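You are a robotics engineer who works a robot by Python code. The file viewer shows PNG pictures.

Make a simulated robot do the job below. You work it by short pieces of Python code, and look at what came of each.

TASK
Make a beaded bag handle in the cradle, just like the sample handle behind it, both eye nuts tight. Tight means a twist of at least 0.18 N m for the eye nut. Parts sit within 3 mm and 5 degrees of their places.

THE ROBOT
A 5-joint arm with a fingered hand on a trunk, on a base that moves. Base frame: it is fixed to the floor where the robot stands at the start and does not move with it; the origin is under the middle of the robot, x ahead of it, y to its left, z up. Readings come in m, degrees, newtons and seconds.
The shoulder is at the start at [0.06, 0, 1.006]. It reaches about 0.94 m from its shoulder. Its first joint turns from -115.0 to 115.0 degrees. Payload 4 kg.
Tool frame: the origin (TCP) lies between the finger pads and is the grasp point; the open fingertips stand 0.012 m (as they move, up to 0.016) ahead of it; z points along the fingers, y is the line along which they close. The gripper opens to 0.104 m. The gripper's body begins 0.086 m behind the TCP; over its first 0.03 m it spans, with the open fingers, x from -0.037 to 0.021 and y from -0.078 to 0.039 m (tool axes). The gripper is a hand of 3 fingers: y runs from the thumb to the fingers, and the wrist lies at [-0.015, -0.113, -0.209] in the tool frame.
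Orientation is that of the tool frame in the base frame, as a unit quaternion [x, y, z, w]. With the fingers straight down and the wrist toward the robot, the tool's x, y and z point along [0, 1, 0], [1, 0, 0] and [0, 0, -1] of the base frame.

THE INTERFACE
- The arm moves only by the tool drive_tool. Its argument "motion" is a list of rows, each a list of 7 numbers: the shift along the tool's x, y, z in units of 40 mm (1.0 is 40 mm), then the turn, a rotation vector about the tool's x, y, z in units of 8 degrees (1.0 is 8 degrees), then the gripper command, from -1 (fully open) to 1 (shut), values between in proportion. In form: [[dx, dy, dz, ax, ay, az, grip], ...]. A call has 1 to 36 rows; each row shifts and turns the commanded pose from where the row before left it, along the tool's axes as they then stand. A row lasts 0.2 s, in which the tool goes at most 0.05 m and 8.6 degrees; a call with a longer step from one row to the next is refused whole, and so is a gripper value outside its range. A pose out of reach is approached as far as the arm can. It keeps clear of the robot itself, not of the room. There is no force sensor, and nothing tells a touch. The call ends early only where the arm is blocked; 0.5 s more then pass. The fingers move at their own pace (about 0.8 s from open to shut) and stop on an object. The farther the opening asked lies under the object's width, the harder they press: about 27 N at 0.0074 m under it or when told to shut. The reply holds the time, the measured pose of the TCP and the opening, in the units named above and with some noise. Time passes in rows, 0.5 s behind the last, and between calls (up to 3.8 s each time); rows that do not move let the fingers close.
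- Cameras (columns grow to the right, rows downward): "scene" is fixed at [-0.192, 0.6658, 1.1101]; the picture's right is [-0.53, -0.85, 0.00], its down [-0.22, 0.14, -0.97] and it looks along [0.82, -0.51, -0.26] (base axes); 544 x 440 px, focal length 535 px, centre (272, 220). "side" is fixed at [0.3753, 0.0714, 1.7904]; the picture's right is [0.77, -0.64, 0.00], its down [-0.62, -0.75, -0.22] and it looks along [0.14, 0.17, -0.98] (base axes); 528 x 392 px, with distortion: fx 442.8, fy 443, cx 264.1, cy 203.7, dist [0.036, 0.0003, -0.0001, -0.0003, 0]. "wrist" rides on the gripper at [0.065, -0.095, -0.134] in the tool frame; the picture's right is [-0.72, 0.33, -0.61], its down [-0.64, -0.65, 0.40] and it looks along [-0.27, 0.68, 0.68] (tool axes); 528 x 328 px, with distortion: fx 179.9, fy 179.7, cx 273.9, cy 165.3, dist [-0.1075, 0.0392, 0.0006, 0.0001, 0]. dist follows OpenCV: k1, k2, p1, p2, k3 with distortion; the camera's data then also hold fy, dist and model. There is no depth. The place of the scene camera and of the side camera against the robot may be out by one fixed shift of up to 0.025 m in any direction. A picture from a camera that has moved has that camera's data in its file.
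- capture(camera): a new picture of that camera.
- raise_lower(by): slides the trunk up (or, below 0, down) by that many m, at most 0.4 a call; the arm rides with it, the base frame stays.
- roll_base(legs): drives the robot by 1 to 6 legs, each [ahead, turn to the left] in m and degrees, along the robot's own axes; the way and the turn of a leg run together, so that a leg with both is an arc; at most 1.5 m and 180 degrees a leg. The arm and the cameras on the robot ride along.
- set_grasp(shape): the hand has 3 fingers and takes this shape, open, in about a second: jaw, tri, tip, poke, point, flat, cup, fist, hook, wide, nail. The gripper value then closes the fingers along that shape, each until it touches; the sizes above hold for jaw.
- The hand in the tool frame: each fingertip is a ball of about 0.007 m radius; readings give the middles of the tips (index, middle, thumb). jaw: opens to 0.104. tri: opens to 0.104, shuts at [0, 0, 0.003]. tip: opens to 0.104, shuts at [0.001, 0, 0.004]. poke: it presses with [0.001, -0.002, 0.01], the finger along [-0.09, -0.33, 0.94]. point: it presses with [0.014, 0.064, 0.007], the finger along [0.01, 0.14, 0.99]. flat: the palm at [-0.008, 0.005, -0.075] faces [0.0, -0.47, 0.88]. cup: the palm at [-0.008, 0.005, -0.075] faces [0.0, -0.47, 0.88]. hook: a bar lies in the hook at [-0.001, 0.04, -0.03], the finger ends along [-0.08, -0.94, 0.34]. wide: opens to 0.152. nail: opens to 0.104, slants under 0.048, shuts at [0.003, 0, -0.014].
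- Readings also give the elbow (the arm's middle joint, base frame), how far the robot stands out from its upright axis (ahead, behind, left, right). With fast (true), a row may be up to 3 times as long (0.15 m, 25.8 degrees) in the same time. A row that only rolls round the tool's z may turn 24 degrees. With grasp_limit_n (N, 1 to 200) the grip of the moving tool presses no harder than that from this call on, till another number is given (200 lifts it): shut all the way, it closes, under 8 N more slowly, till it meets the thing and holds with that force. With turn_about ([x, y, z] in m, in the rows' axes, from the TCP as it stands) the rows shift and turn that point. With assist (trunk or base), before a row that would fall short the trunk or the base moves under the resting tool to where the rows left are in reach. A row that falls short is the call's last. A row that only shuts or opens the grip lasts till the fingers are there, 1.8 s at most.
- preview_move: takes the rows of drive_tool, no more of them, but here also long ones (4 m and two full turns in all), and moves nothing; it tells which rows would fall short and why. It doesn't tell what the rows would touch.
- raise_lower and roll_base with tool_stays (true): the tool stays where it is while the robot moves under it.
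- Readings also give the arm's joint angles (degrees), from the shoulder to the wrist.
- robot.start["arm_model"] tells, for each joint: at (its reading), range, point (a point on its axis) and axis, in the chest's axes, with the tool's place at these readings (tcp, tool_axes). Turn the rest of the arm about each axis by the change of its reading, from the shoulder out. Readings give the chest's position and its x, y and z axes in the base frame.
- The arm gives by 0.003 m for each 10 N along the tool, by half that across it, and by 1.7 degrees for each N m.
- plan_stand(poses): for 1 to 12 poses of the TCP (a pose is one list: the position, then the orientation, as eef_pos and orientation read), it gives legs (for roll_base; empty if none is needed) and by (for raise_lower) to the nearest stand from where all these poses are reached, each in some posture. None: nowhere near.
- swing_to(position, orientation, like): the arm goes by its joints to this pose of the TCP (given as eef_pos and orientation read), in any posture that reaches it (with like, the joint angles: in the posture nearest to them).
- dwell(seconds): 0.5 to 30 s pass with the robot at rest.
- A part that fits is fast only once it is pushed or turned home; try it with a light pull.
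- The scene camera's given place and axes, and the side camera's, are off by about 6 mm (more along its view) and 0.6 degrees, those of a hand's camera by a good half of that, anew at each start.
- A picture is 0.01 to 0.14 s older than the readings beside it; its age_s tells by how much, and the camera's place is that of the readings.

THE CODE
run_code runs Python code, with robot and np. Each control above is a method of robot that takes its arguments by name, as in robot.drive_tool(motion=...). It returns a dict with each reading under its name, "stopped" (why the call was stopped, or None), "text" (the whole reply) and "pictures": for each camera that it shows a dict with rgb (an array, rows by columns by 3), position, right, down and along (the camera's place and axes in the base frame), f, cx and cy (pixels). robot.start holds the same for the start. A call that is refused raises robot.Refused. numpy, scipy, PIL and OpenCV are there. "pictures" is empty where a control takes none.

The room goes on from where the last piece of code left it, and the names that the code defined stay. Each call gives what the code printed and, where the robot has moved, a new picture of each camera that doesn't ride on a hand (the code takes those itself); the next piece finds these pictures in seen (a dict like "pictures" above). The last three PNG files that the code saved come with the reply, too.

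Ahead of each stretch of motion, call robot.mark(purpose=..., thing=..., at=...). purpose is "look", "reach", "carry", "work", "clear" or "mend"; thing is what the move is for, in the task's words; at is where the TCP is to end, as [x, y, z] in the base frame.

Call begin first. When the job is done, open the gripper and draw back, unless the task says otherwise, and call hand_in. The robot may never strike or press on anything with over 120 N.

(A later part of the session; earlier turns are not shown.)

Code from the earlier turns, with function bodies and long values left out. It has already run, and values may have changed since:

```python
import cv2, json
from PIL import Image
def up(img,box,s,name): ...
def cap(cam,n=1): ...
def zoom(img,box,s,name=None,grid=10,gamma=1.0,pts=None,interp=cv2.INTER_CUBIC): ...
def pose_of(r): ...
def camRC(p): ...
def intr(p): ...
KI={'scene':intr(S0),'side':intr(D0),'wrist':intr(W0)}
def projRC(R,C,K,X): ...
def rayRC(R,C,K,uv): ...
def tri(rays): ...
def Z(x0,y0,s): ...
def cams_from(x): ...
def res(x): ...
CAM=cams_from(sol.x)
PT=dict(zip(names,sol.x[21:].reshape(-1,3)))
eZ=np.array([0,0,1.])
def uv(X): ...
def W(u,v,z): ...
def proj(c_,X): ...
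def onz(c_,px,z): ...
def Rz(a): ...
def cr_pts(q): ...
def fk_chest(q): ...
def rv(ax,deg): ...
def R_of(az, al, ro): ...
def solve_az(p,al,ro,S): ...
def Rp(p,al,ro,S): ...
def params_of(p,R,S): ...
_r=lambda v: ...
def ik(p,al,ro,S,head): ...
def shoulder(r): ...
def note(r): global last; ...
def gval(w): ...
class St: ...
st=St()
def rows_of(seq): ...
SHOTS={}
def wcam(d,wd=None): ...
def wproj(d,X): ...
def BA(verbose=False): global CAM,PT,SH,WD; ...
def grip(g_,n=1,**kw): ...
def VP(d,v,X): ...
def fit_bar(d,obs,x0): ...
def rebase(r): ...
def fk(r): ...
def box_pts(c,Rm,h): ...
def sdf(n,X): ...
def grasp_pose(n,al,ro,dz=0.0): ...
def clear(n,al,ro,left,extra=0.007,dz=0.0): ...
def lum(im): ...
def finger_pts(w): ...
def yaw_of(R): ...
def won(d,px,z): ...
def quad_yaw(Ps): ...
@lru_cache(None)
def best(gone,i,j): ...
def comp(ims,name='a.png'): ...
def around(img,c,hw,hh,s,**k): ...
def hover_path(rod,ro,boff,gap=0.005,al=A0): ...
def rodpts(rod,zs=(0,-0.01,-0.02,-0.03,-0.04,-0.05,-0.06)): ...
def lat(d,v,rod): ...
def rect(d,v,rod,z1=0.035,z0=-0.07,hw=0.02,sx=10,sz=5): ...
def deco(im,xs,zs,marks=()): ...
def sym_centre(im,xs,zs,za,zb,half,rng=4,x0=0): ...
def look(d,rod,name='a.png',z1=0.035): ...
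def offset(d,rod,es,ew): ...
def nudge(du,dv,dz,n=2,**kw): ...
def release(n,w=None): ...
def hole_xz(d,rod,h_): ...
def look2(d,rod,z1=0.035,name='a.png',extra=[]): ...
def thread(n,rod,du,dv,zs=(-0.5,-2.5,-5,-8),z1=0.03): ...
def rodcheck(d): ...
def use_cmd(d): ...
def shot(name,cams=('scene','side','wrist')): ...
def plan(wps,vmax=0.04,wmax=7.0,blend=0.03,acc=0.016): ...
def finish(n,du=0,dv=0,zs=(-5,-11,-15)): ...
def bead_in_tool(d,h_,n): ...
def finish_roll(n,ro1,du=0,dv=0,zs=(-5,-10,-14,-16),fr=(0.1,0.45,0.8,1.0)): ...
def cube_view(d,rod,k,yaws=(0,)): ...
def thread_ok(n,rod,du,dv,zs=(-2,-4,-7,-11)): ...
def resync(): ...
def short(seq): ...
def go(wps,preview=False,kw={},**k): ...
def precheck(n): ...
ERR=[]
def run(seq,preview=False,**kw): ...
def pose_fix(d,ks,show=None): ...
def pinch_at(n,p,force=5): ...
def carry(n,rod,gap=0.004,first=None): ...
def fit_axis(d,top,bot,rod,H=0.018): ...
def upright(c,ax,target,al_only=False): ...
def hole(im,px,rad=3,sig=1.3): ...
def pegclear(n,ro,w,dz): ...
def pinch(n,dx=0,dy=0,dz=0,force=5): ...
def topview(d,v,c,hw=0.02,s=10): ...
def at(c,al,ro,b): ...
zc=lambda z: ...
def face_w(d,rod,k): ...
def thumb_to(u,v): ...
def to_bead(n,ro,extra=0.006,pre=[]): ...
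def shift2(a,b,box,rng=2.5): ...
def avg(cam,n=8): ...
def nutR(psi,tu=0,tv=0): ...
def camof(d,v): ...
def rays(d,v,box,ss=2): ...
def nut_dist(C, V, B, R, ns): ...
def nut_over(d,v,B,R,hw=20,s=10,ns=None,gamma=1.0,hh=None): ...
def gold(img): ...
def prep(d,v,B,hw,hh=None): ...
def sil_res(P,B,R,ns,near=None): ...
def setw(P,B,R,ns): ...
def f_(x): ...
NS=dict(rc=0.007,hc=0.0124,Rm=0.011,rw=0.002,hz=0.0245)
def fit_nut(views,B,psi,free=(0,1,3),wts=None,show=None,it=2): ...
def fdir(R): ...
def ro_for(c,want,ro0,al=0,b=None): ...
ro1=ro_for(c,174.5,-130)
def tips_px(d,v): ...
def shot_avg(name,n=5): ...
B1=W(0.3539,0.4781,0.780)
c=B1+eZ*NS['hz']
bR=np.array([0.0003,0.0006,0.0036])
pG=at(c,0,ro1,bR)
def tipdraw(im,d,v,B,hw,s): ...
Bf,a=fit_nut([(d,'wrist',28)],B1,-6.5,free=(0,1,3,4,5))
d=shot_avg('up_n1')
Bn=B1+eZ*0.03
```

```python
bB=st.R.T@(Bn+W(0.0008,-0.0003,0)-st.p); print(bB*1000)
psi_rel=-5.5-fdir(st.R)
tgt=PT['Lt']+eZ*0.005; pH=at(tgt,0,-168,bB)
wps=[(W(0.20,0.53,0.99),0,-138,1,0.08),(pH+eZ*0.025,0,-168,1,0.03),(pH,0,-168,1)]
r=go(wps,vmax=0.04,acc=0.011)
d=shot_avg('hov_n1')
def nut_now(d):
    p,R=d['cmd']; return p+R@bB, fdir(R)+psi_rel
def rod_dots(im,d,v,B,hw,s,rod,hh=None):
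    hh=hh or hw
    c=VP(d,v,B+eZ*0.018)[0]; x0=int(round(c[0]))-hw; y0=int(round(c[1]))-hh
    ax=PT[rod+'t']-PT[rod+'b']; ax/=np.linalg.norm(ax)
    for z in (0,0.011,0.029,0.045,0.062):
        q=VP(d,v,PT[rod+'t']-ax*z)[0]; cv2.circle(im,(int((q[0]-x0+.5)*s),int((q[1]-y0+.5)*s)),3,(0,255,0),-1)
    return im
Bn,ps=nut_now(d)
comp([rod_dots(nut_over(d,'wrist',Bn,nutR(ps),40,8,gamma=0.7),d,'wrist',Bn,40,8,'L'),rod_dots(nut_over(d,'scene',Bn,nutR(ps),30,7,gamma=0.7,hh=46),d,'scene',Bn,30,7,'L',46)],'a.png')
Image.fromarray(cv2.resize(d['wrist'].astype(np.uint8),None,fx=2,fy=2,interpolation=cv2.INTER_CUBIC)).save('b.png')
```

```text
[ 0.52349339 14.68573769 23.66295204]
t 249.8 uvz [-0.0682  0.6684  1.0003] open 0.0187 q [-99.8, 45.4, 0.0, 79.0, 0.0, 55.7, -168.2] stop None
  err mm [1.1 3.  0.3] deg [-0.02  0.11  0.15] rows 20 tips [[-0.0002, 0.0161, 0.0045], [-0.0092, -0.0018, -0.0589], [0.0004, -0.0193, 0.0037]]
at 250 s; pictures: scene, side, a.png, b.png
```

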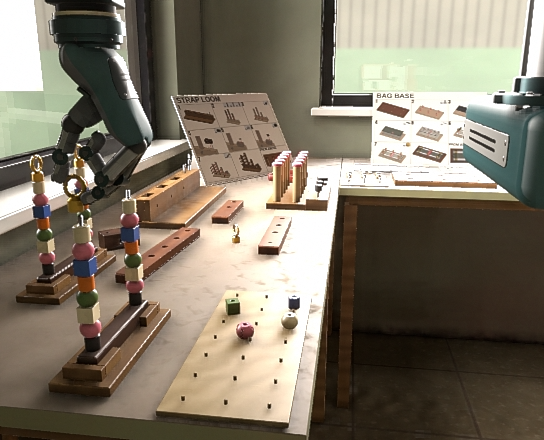

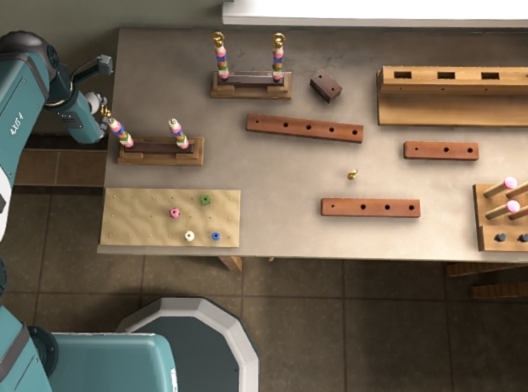

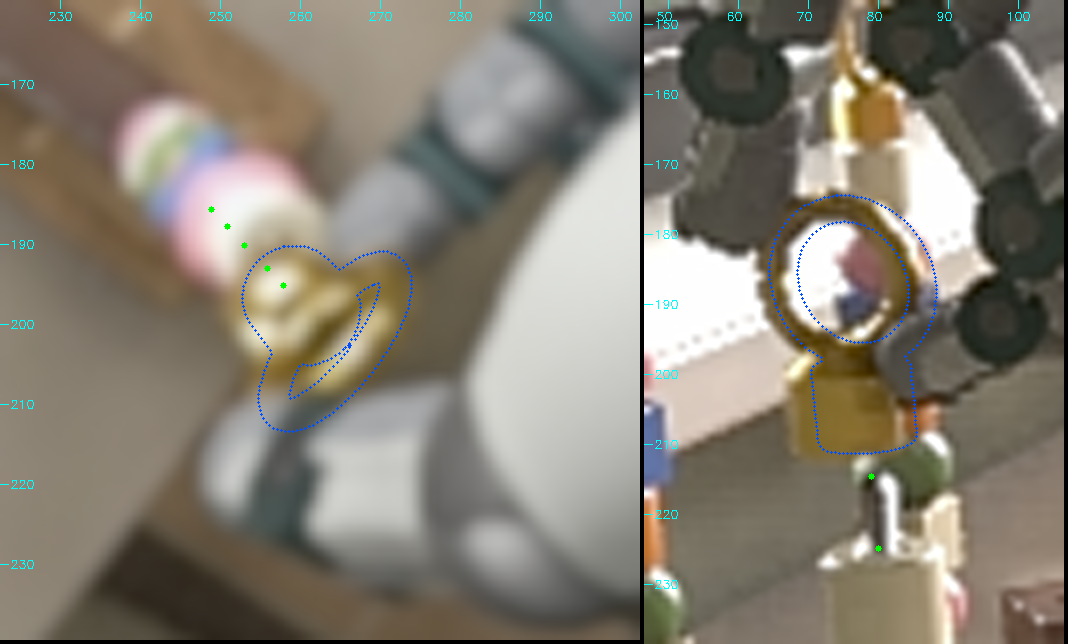

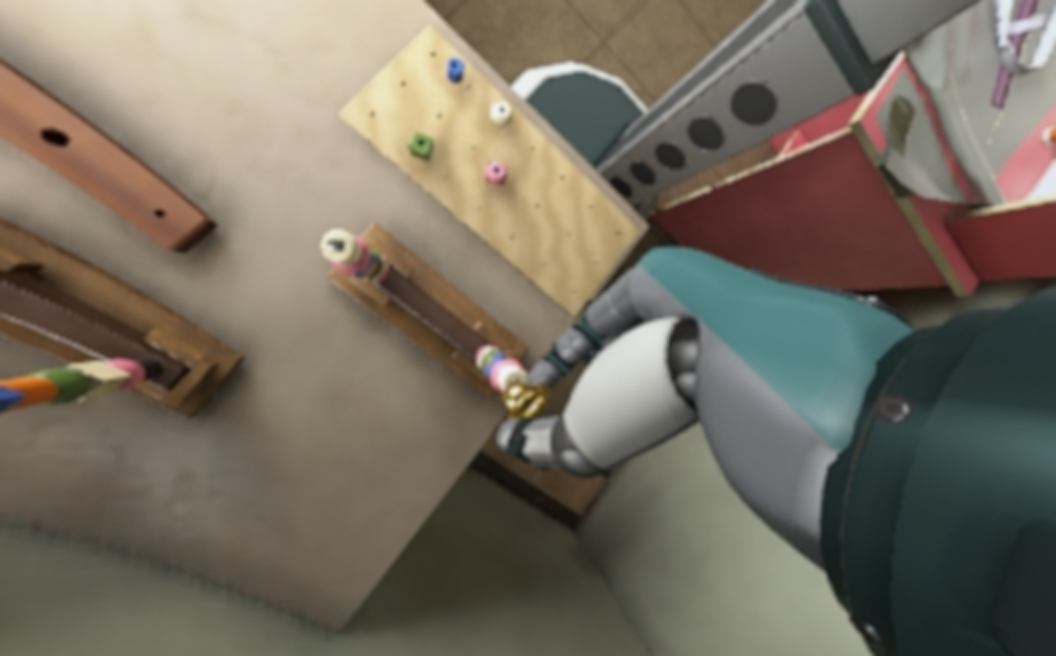

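```python
print(np.round(np.array(ERR[-6:]),1)); print(last['text'])
print(uv(CAM['scene'][1]), uv(lat(d,'scene','L')), uv(lat(d,'wrist','L')))
A_=rect(d,'scene','L',z1=0.05,z0=-0.03,sz=10)
comp([deco(*A_),around(d['side'],proj('side',PT['Lt']+eZ*0.01)[0],20,20,18)],'a.png')
comp([around(d['wrist'],(256,192),26,26,14,gamma=1.5),around(d['wrist'],wproj(d,PT['Rt'])[0],26,26,14,pts=[wproj(d,PT['Rt']-eZ*z)[0] for z in(0,0.011)])],'b.png')
```

```text
[[-0.7  1.6 -0.1  0.1 -0.7 -0.2]
 [-0.4  0.2 -0.2  0.2 -0.2 -0.2]
 [-0.1 -1.2 -0.2 -0.1 -1.  -0. ]
 [-1.1  0.5 -0.6 -0.4 -1.7 -1. ]
 [-0.7  0.  -0.2  0.3 -0.7 -0.1]
 [ 1.1  3.   0.3  0.4  0.2 -0.1]]
t: 249.8
eef_pos: [0.3851, 0.5505, 1.0003]
orientation: [0.884, -0.344, 0.114, -0.296]
opening: 0.0187
shape: tip
fingertips: [[-0.0002, 0.0161, 0.0045], [-0.0092, -0.0018, -0.0589], [0.0004, -0.0193, 0.0037]]
joint angles: [-99.8, 45.4, 0.0, 79.0, 0.0, 55.7, -168.2]
elbow: [0.1872, 0.2653, 1.4049]
joints allow a turn about the tool's z of: [0.0, 0.0]
trunk travel left (down, up): [-0.707, 0.283]
robot x, y, heading: [0.0068, 0.0715, -40.3]
stands out: [0.286, 0.286, 0.636, 0.326]
chest position: [0.0053, 0.0726, 1.1933]
chest axes: [[0.76, -0.6499, 0.0], [0.6499, 0.76, -0.0003], [0.0002, 0.0002, 1.0]]
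[-0.57374402  0.39194448  1.10989039] [ 0.47933452 -0.87763228  0.        ] [0.16510444 0.98627609 0.        ]
at 250 s; pictures: a.png, b.png
```

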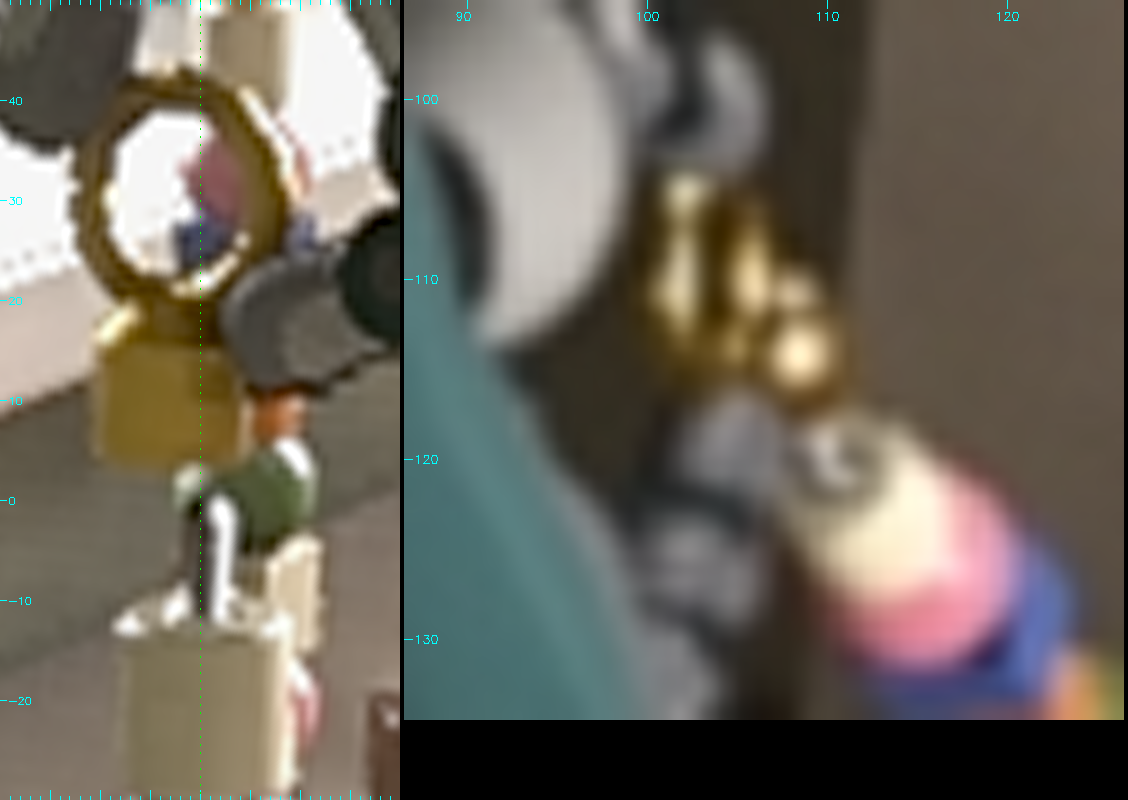

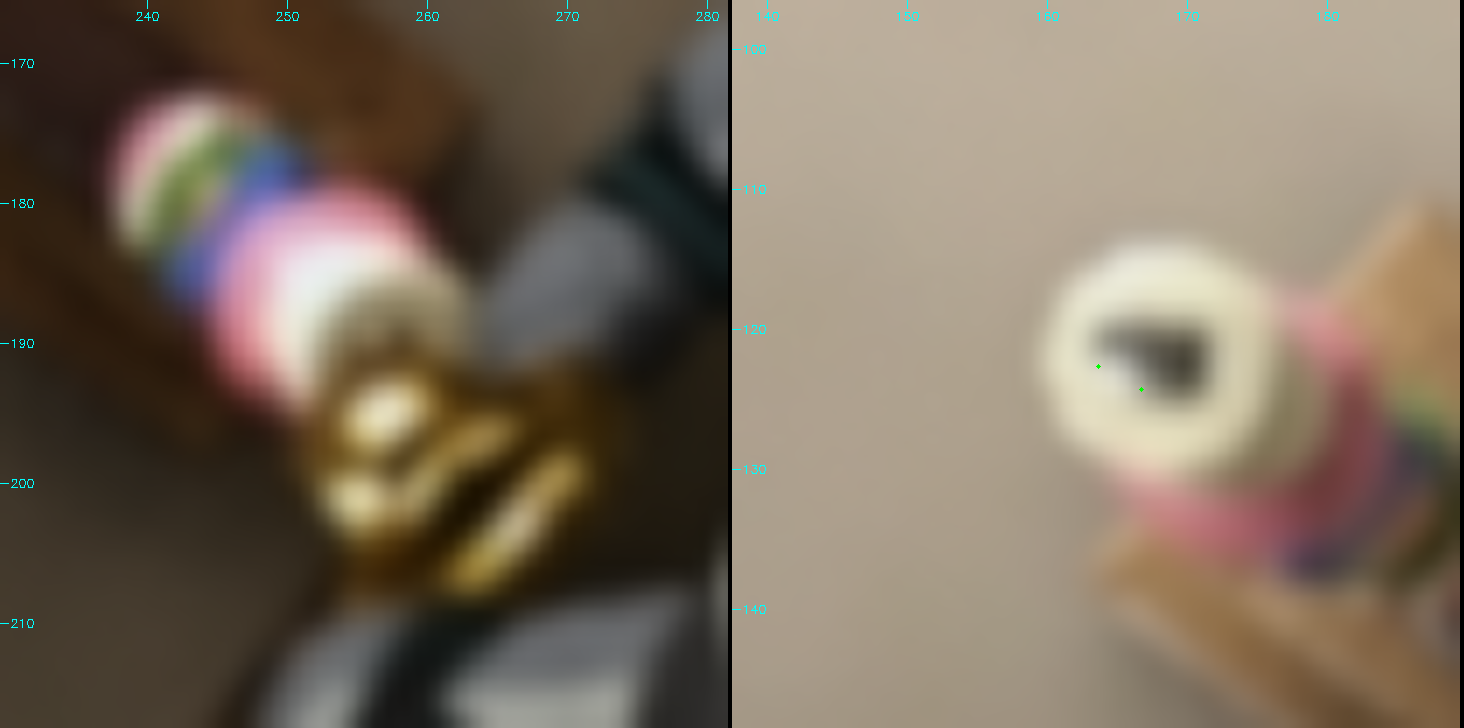

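```python
d['side']=(d['side'].astype(np.float32)+6*avg('side',6))/7
def circ(c,r,n=40): 
    t=np.linspace(0,2*np.pi,n,endpoint=False); return c+r*np.c_[np.cos(t),np.sin(t),0*t]
def sph(c,r,C,n=40):
    v=(c-C)/np.linalg.norm(c-C); a=np.cross(v,eZ); a/=np.linalg.norm(a); b=np.cross(v,a); t=np.linspace(0,2*np.pi,n,endpoint=False)
    return c+r*(np.cos(t)[:,None]*a+np.sin(t)[:,None]*b)
def stackpts(d,v,rod,off):
    t=PT[rod+'t']+off; C=camof(d,v)[1]
    return np.vstack([circ(t,0.002,10),circ(t-eZ*0.011,0.0075),sph(t-eZ*0.0375,0.0098,C)])
def both(d,v,rod,off,Bn,a,hw,s,gamma=1.0):
    im=nut_over(d,v,Bn,nutR(*a),hw,s,gamma=gamma); c=VP(d,v,Bn+nutR(*a)[:,2]*0.018)[0]; x0=int(round(c[0]))-hw; y0=int(round(c[1]))-hw
    for q in VP(d,v,stackpts(d,v,rod,off)): cv2.circle(im,(int((q[0]-x0+.5)*s),int((q[1]-y0+.5)*s)),1,(0,255,0),-1)
    return im
# hand error from the right stack's top face
Xr=won(d,(167.3,122.0),PT['Rt'][2]-0.011); print('R top seen - model',np.round(uv(Xr-PT['Rt'])*1000,1))
off=W(0.0,-0.0022,0)
Bn,ps=nut_now(d)
comp([both(d,'wrist','L',off,Bn+W(0,0.0010,0),(ps,),28,12,1.2),both(d,'side','L',0*off,Bn+W(0,0.0032,0),(ps,),21,16)],'a.png')
comp([both(d,'scene','L',0*off,Bn+W(0,0.0032,0),(ps,),36,10,0.8),around(d['wrist'],wproj(d,PT['Rt'])[0],24,24,14,pts=wproj(d,stackpts(d,'wrist','R',off)))],'b.png')
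```

```text
R top seen - model [  1.1  -2.3 -11. ]
at 250 s; pictures: a.png, b.png
```

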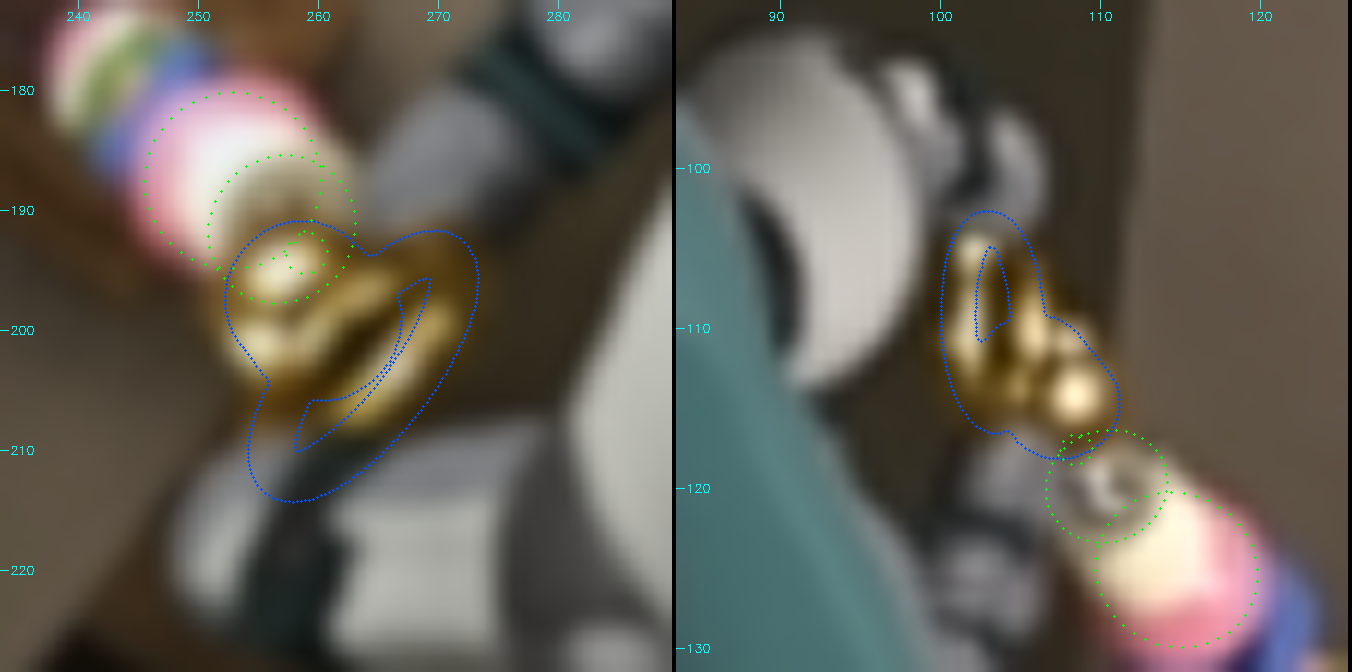

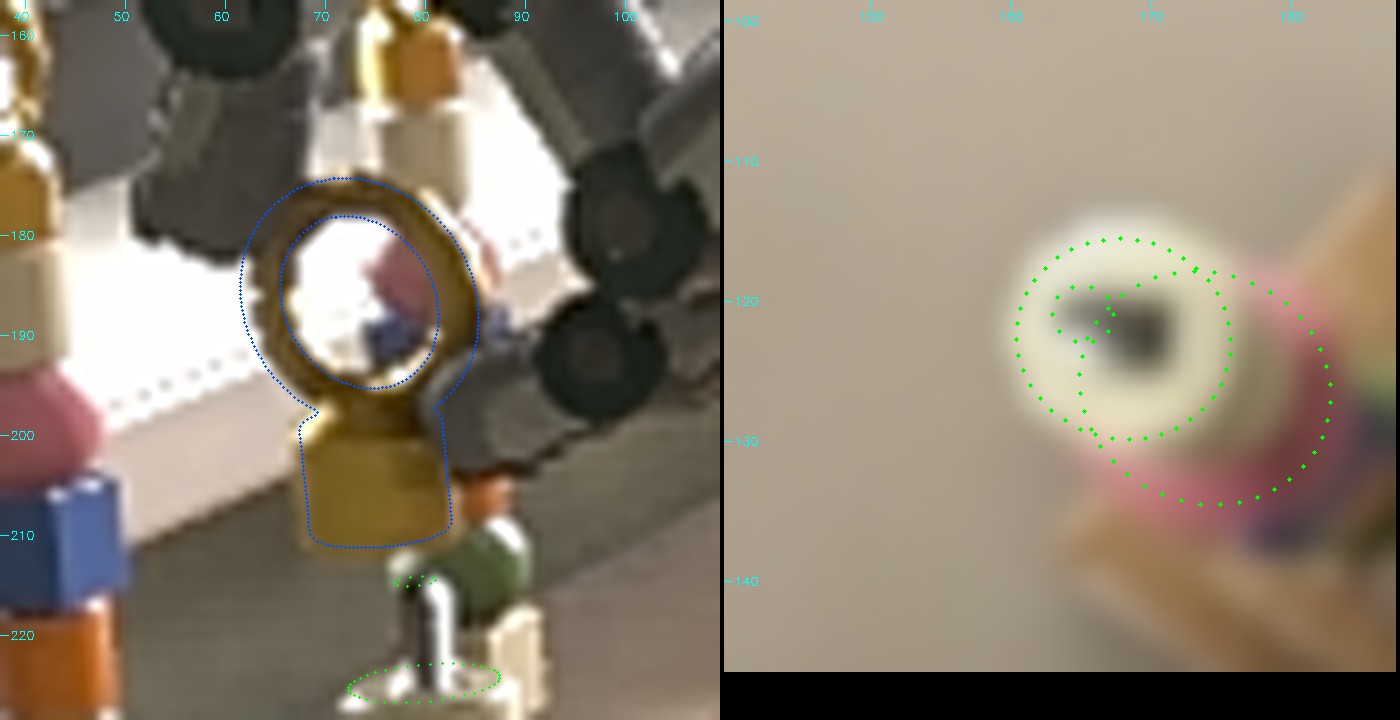

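```python
r=nudge(-0.2,-3.9,-2.8,n=3)
d=shot_avg('hov2_n1'); d['side']=(d['side'].astype(np.float32)+6*avg('side',6))/7
Bn,ps=nut_now(d)
off=W(0.0,-0.0026,0)
comp([both(d,'wrist','L',off,Bn+W(0,0.0013,0),(ps,),28,12,1.2),both(d,'side','L',0*off,Bn+W(0,0.0032,0),(ps,),21,16)],'a.png')
comp([deco(*rect(d,'scene','L',z1=0.05,z0=-0.03,sz=10)),around(d['wrist'],(256,192),26,26,14,gamma=1.0)],'b.png')
```

```text
t 250.7 uvz [-0.07    0.6625  0.9975] open 0.0187 q [-99.9, 45.0, 0.0, 80.4, 0.0, 54.8, -168.1] stop None
  err mm [-0.5  1.   0.3] deg [-0.19 -0.06  0.  ] rows 3 tips [[-0.0002, 0.0161, 0.0045], [-0.0092, -0.0018, -0.0589], [0.0004, -0.0193, 0.0037]]
at 251 s; pictures: scene, side, a.png, b.png
```

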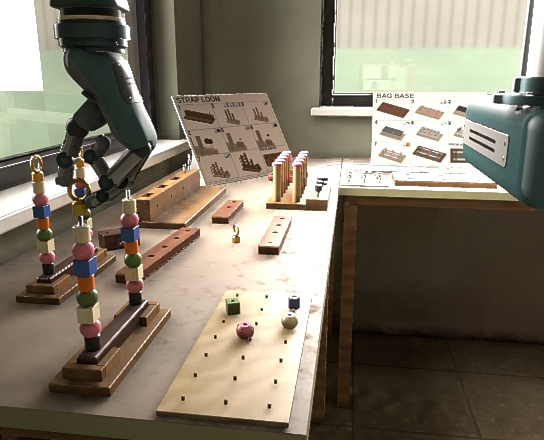

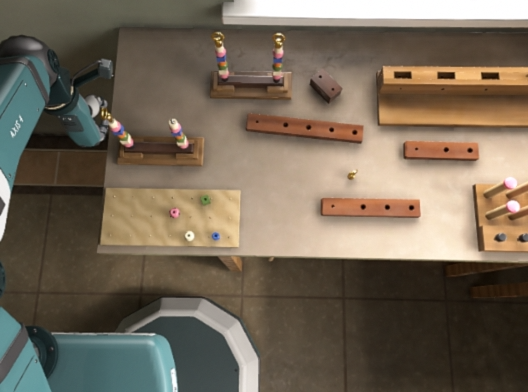

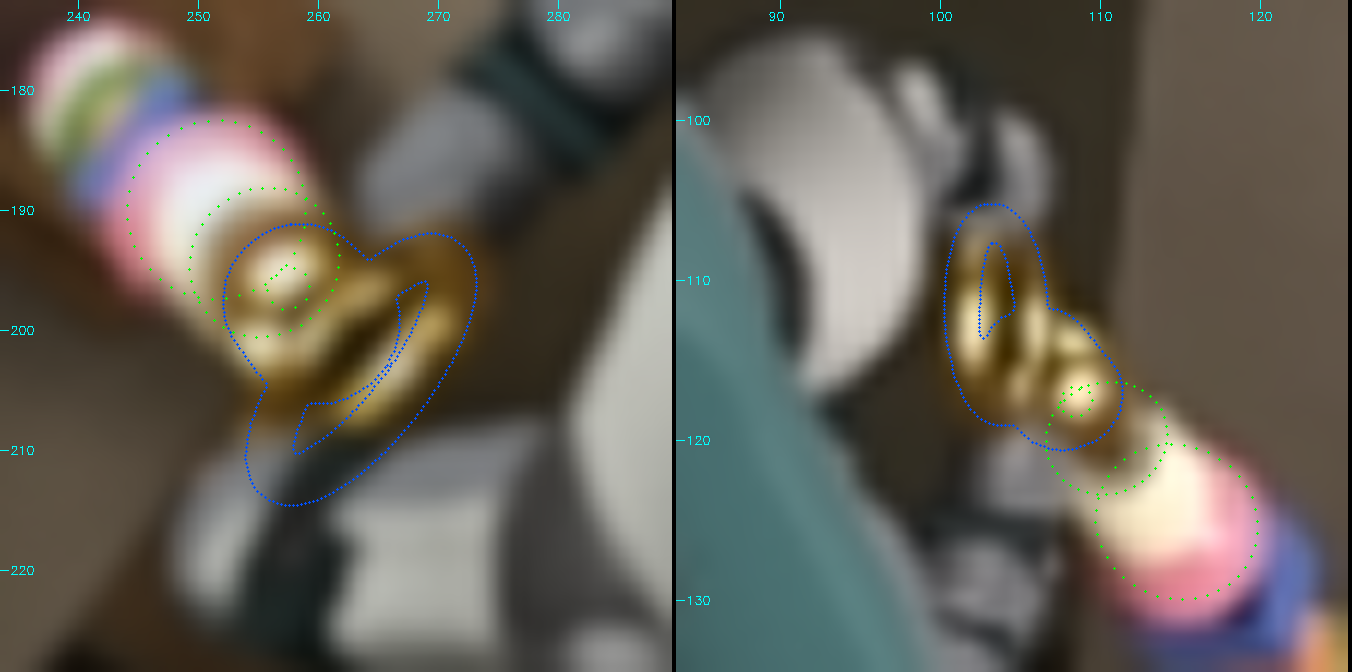

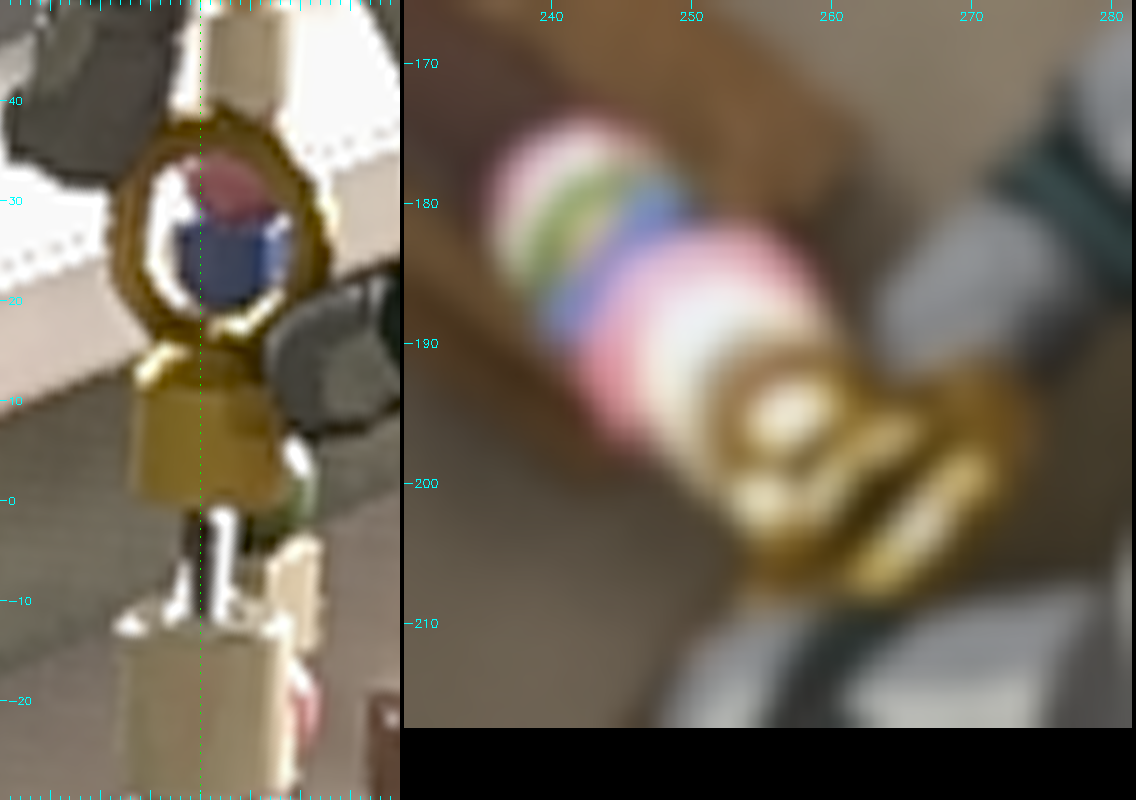

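```python
r=nudge(0,0,-3.0,n=3)
d=shot_avg('in_n1')
comp([deco(*rect(SHOTS['hov2_n1'],'scene','L',z1=0.05,z0=-0.03,sz=10)),deco(*rect(d,'scene','L',z1=0.05,z0=-0.03,sz=10)),around(d['wrist'],(256,192),26,26,14,gamma=1.0)],'b.png')
print(np.round(ERR[-1],1))
```

```text
t 251.8 uvz [-0.0681  0.6623  0.9945] open 0.0187 q [-99.9, 45.2, 0.0, 80.5, 0.0, 54.4, -168.0] stop None
  err mm [1.3 0.9 0.3] deg [-0.19 -0.06  0.  ] rows 3 tips [[-0.0002, 0.0161, 0.0045], [-0.0092, -0.0018, -0.0589], [0.0004, -0.0193, 0.0037]]
[ 1.3  0.9  0.3  0.4 -0.6 -0.4]
at 252 s; pictures: scene, side, b.png
```

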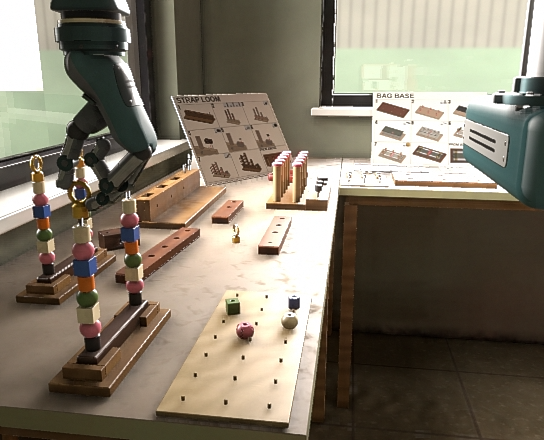

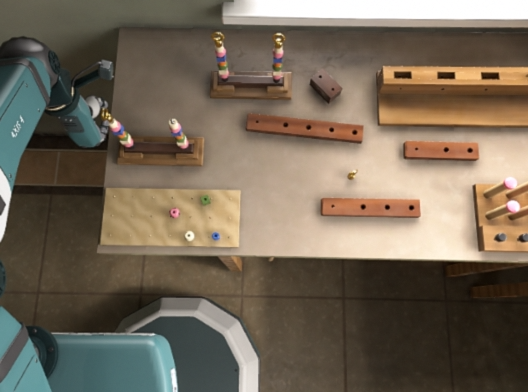

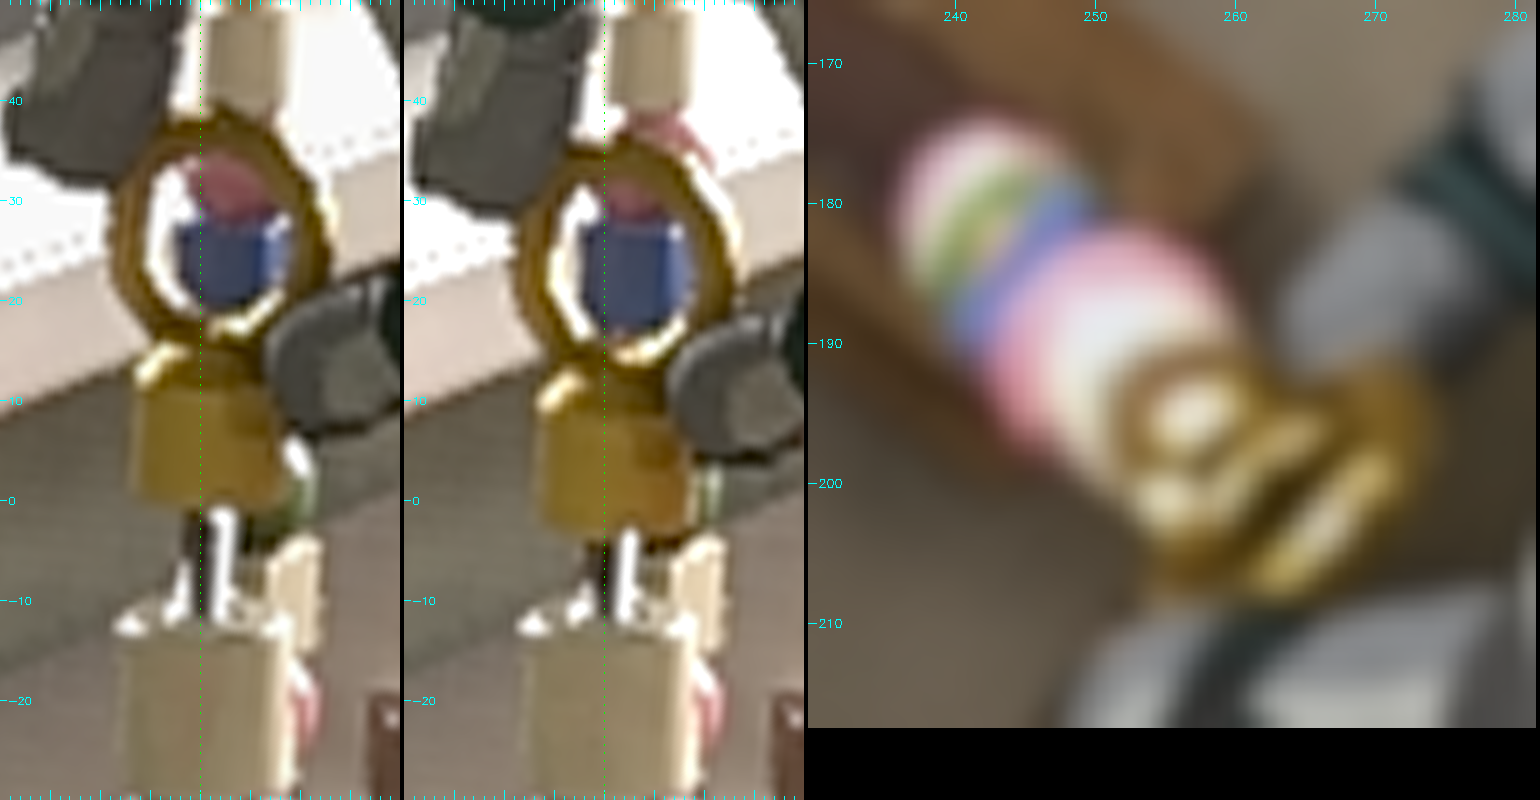

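```python
r=nudge(0,0,-2.5,n=3)
d=shot_avg('in2_n1')
comp([deco(*rect(SHOTS['in_n1'],'scene','L',z1=0.05,z0=-0.03,sz=10)),deco(*rect(d,'scene','L',z1=0.05,z0=-0.03,sz=10)),around(d['wrist'],(256,192),26,26,14,gamma=1.0)],'b.png')
print(np.round(ERR[-1],1))
```

```text
t 252.4 uvz [-0.0696  0.6621  0.9924] open 0.0189 q [-99.9, 45.4, 0.0, 80.4, 0.0, 54.3, -168.1] stop None
  err mm [-0.1  0.7  0.7] deg [-0.19 -0.06  0.  ] rows 3 tips [[-0.0002, 0.0161, 0.0045], [-0.0092, -0.0018, -0.0589], [0.0004, -0.0193, 0.0037]]
[-0.1  0.7  0.7  0.3 -0.1  0.6]
at 252 s; pictures: scene, side, b.png
```

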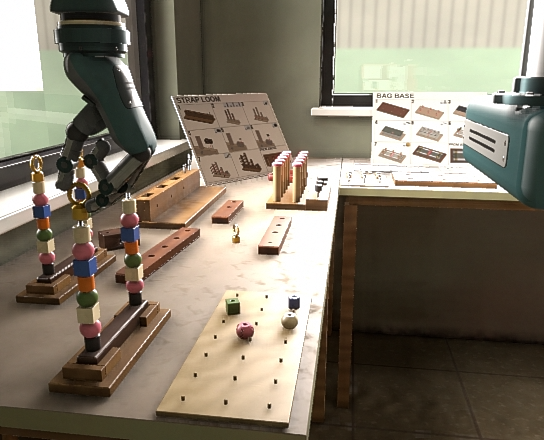

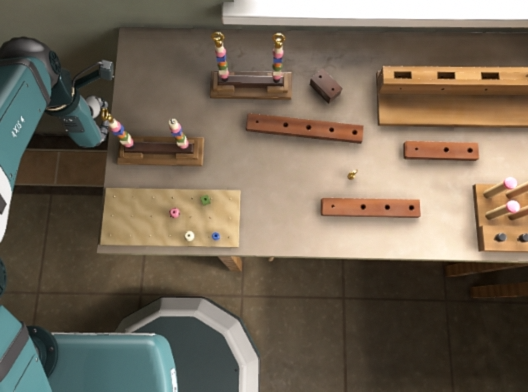

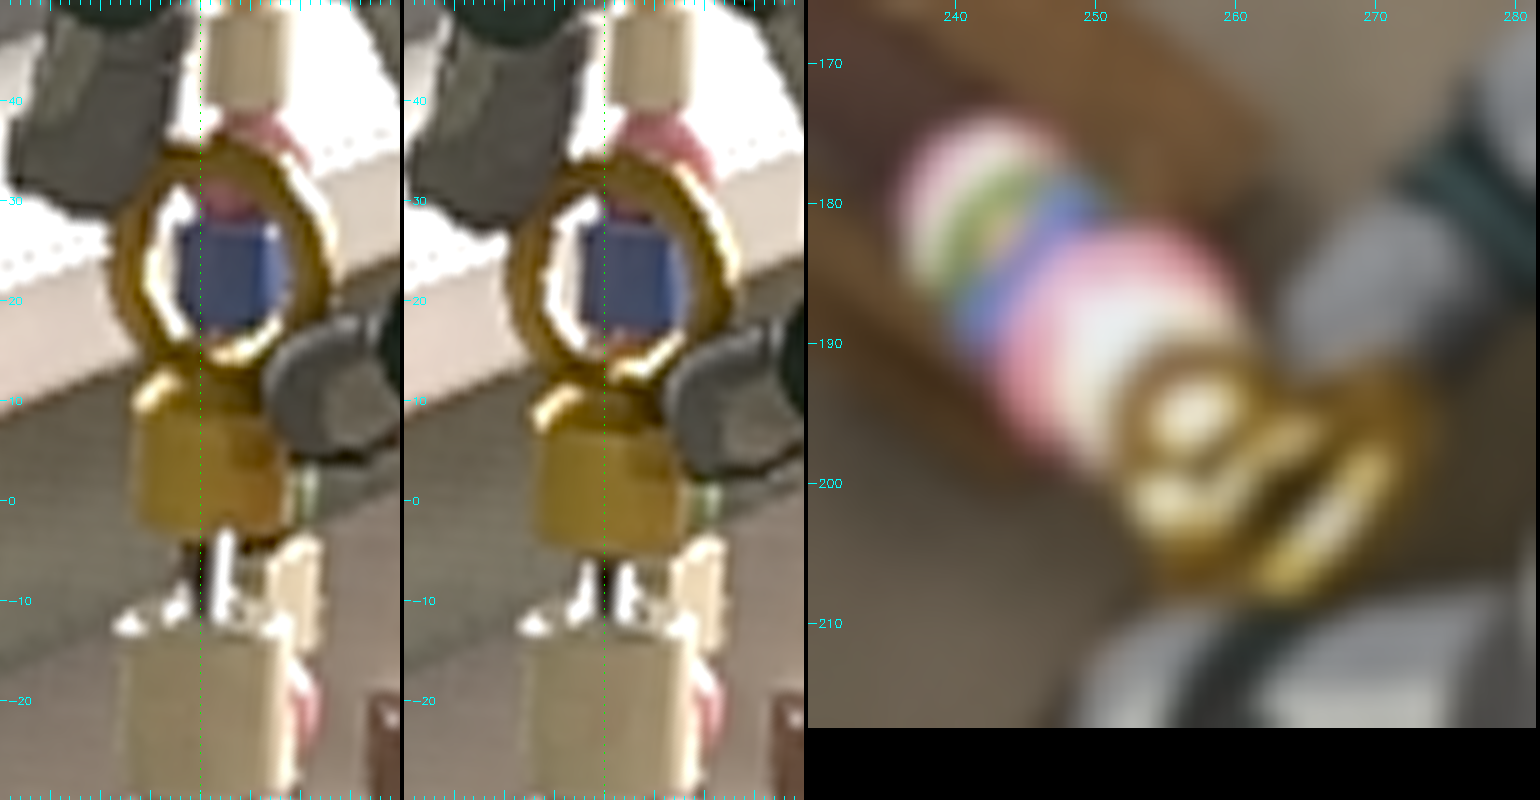

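```python
bA=bB+st.R.T@W(0,0.0013,0)     # point of the nut's axis (its bottom) in the tool frame
def turn(ro1,dz,shift=(0,0),step=8.0,g=None,kw={},b=None,ramp=True):
    b=bA if b is None else b
    c0=st.p+st.R@b; ro0=st.ro; D=abs(ro1-ro0)
    head=[0.45,0.8] if ramp else []; tail=[0.7,0.3] if ramp else []
    n=max(0,int(np.ceil(D/step-sum(head)-sum(tail)))); w=np.array(head+[1.0]*n+tail); f=np.cumsum(w)/w.sum()
    seq=[(at(c0+W(shift[0],shift[1],dz)/1000*x,0,ro0+(ro1-ro0)*x,b),0,ro0+(ro1-ro0)*x,st.g if g is None else g) for x in f]
    r=None
    for i in range(0,len(seq),36):
        s_=short(seq[i:i+36]) if not kw.get('fast') else None
        if s_: raise RuntimeError(s_)
        r=run(seq[i:i+36],**kw)
    return r
def axis_cmd(): return np.round(uv(st.p+st.R@bA-PT['Lt'])*1000,1)
print(axis_cmd())
robot.mark(purpose='work',thing='eye nut',at=list(map(float,st.p)))
r=turn(-88,-1.2)
d=shot_avg('t1_n1')
def turnview(prev,d,rod,name='b.png'):
    comp([deco(*rect(SHOTS[prev],'scene',rod,z1=0.045,z0=-0.035,sz=10)),deco(*rect(d,'scene',rod,z1=0.045,z0=-0.035,sz=10)),around(SHOTS[prev]['wrist'],(258,196),26,26,8),around(d['wrist'],(258,196),26,26,8)],name)
turnview('in2_n1',d,'L'); print(np.round(ERR[-1],1))
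comp([around(d['wrist'],wproj(d,PT['Rt'])[0],24,24,12,pts=wproj(d,stackpts(d,'wrist','R',0))),around(d['wrist'],(256,192),24,24,12,pts=wproj(d,stackpts(d,'wrist','L',0)))],'a.png')
```

```text
[-0.2 -2.6 -3.3]
t 255.2 uvz [-0.0737  0.6657  0.9888] open 0.0189 q [-101.4, 54.4, 0.0, 63.9, 0.0, 61.7, -88.0] stop None
  err mm [-1.   0.7 -1.7] deg [-0.09 -0.04 -0.15] rows 12 tips [[-0.0002, 0.0161, 0.0045], [-0.0092, -0.0018, -0.0589], [0.0004, -0.0193, 0.0037]]
[-1.   0.7 -1.7 -0.4 -0.8 -0.7]
at 255 s; pictures: scene, side, b.png, a.png
```

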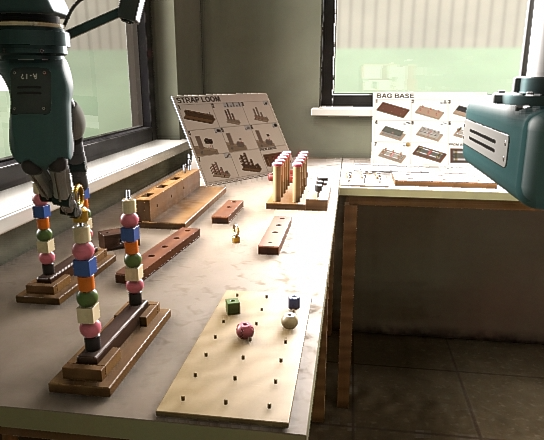

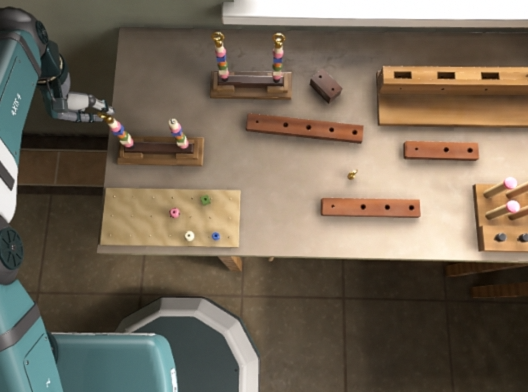

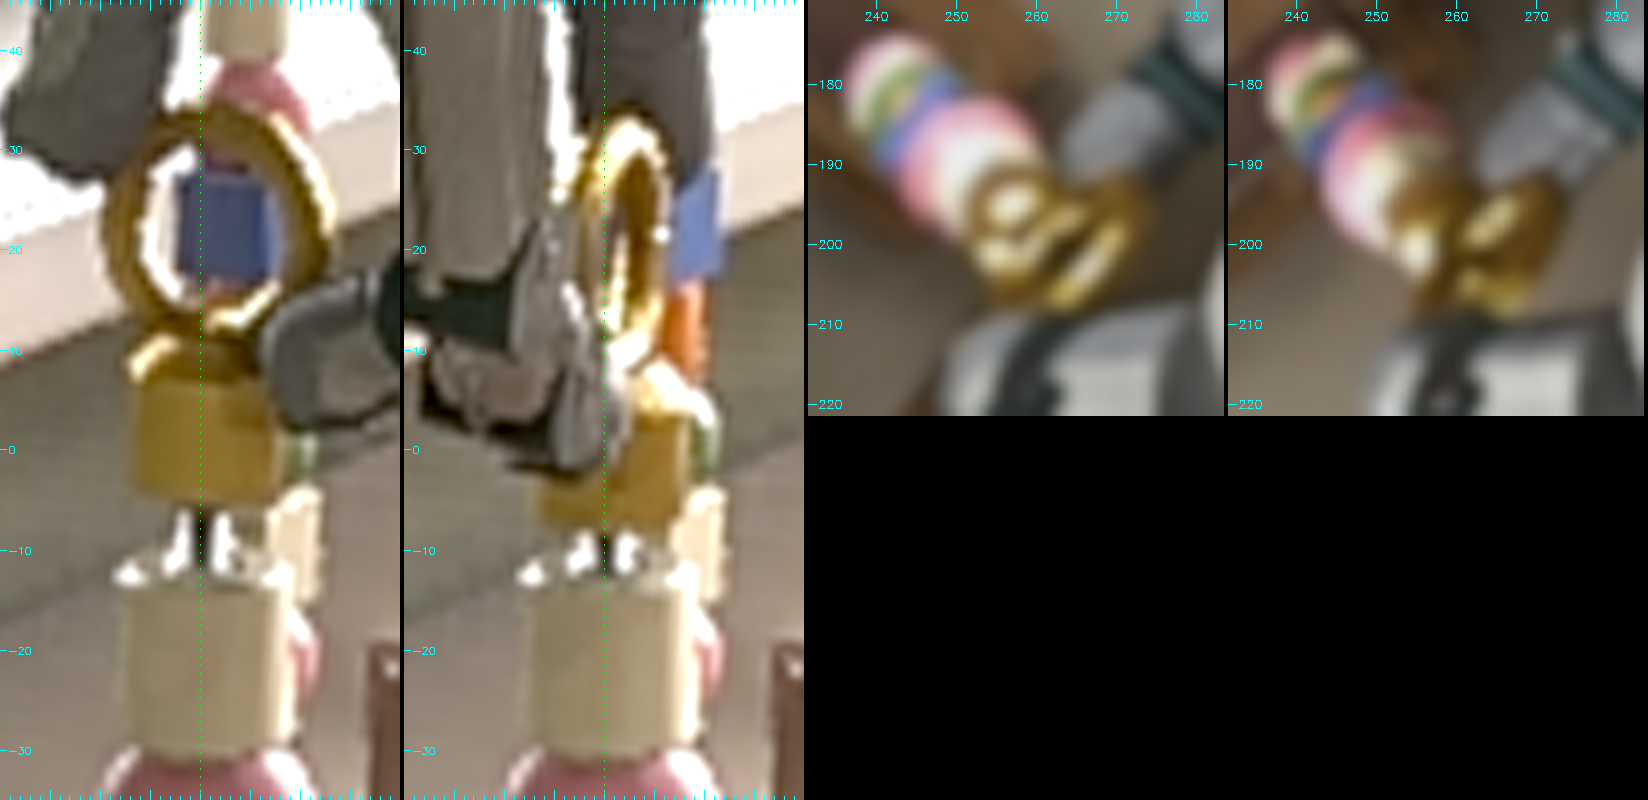

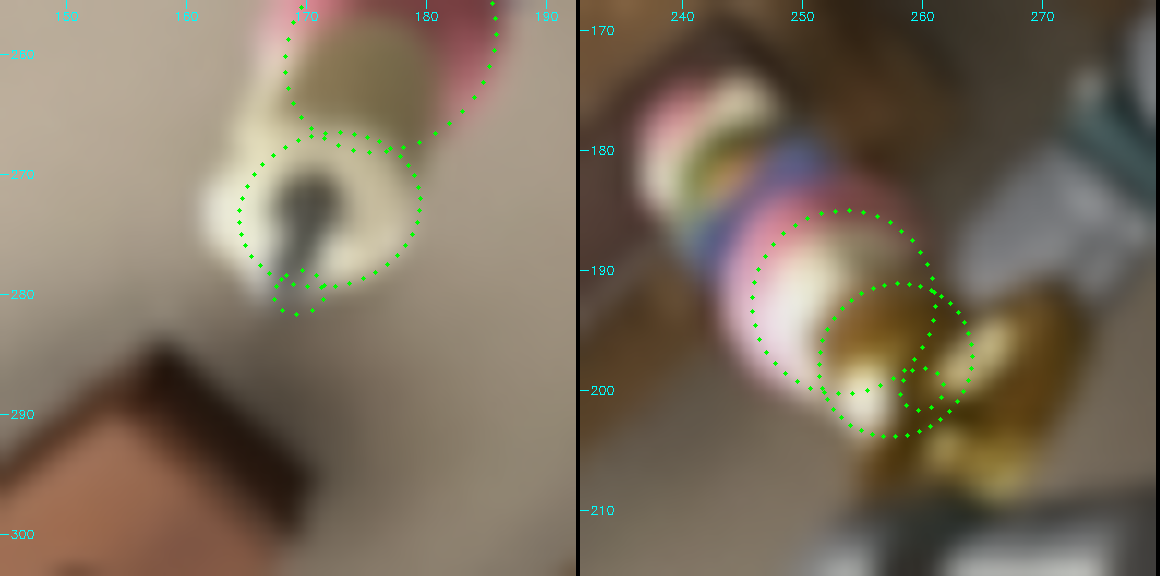

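```python
r=turn(12,-2.0)
d=shot_avg('t2_n1')
turnview('t1_n1',d,'L'); print(np.round(ERR[-1],1),axis_cmd())
```

```text
t 258.5 uvz [-0.0684  0.6692  0.9889] open 0.0199 q [-95.5, 58.6, 0.0, 56.2, 0.0, 65.4, 11.8] stop None
  err mm [-0.4  0.3  0.4] deg [-0.08 -0.04  0.08] rows 15 tips [[-0.0001, 0.0144, 0.0042], [-0.0086, -0.0031, -0.0546], [0.0001, -0.0182, 0.0023]]
[-0.4  0.3  0.4  1.1 -1.3 -0.4] [-0.2 -2.6 -6.5]
at 258 s; pictures: scene, side, b.png
```

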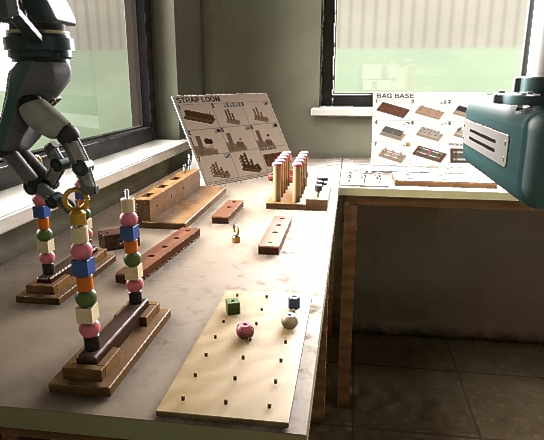

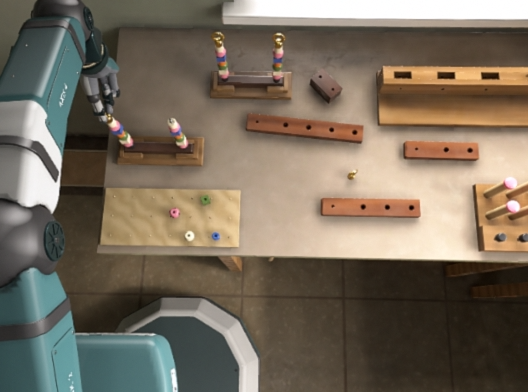

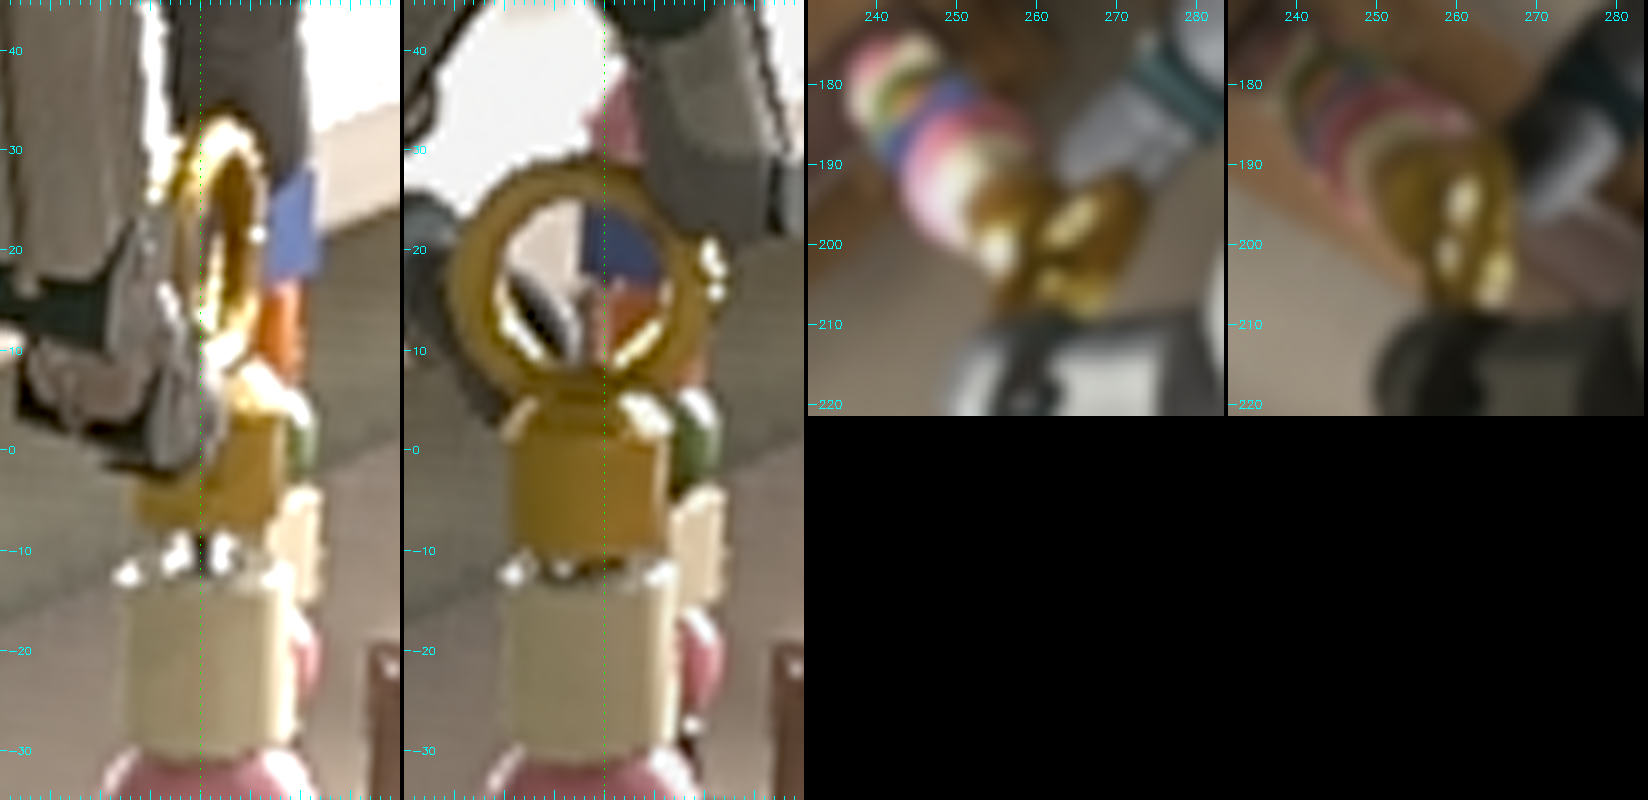

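```python
d['side']=(d['side'].astype(np.float32)+6*avg('side',6))/7
print('fingers dir',fdir(st.R))
Bs=PT['Lt']+W(-0.0006,0.0012,-0.009)
for ps in(110,122,134): pass
comp([tipdraw(nut_over(d,'scene',Bs,nutR(ps),26,9,gamma=0.7),d,'scene',Bs,26,9) for ps in(105,120,135)],'a.png')
Bw=Bs+W(0,-0.0024,0.001)
comp([tipdraw(nut_over(d,'wrist',Bw,nutR(ps),24,10,gamma=0.6),d,'wrist',Bw,24,10) for ps in(110,120,130)],'b.png')
comp([nut_over(d,'side',Bs,nutR(ps),16,14,gamma=0.8) for ps in(110,120,130)],'c.png')
```

```text
fingers dir 83.8848562004276
at 258 s; pictures: a.png, b.png, c.png
```

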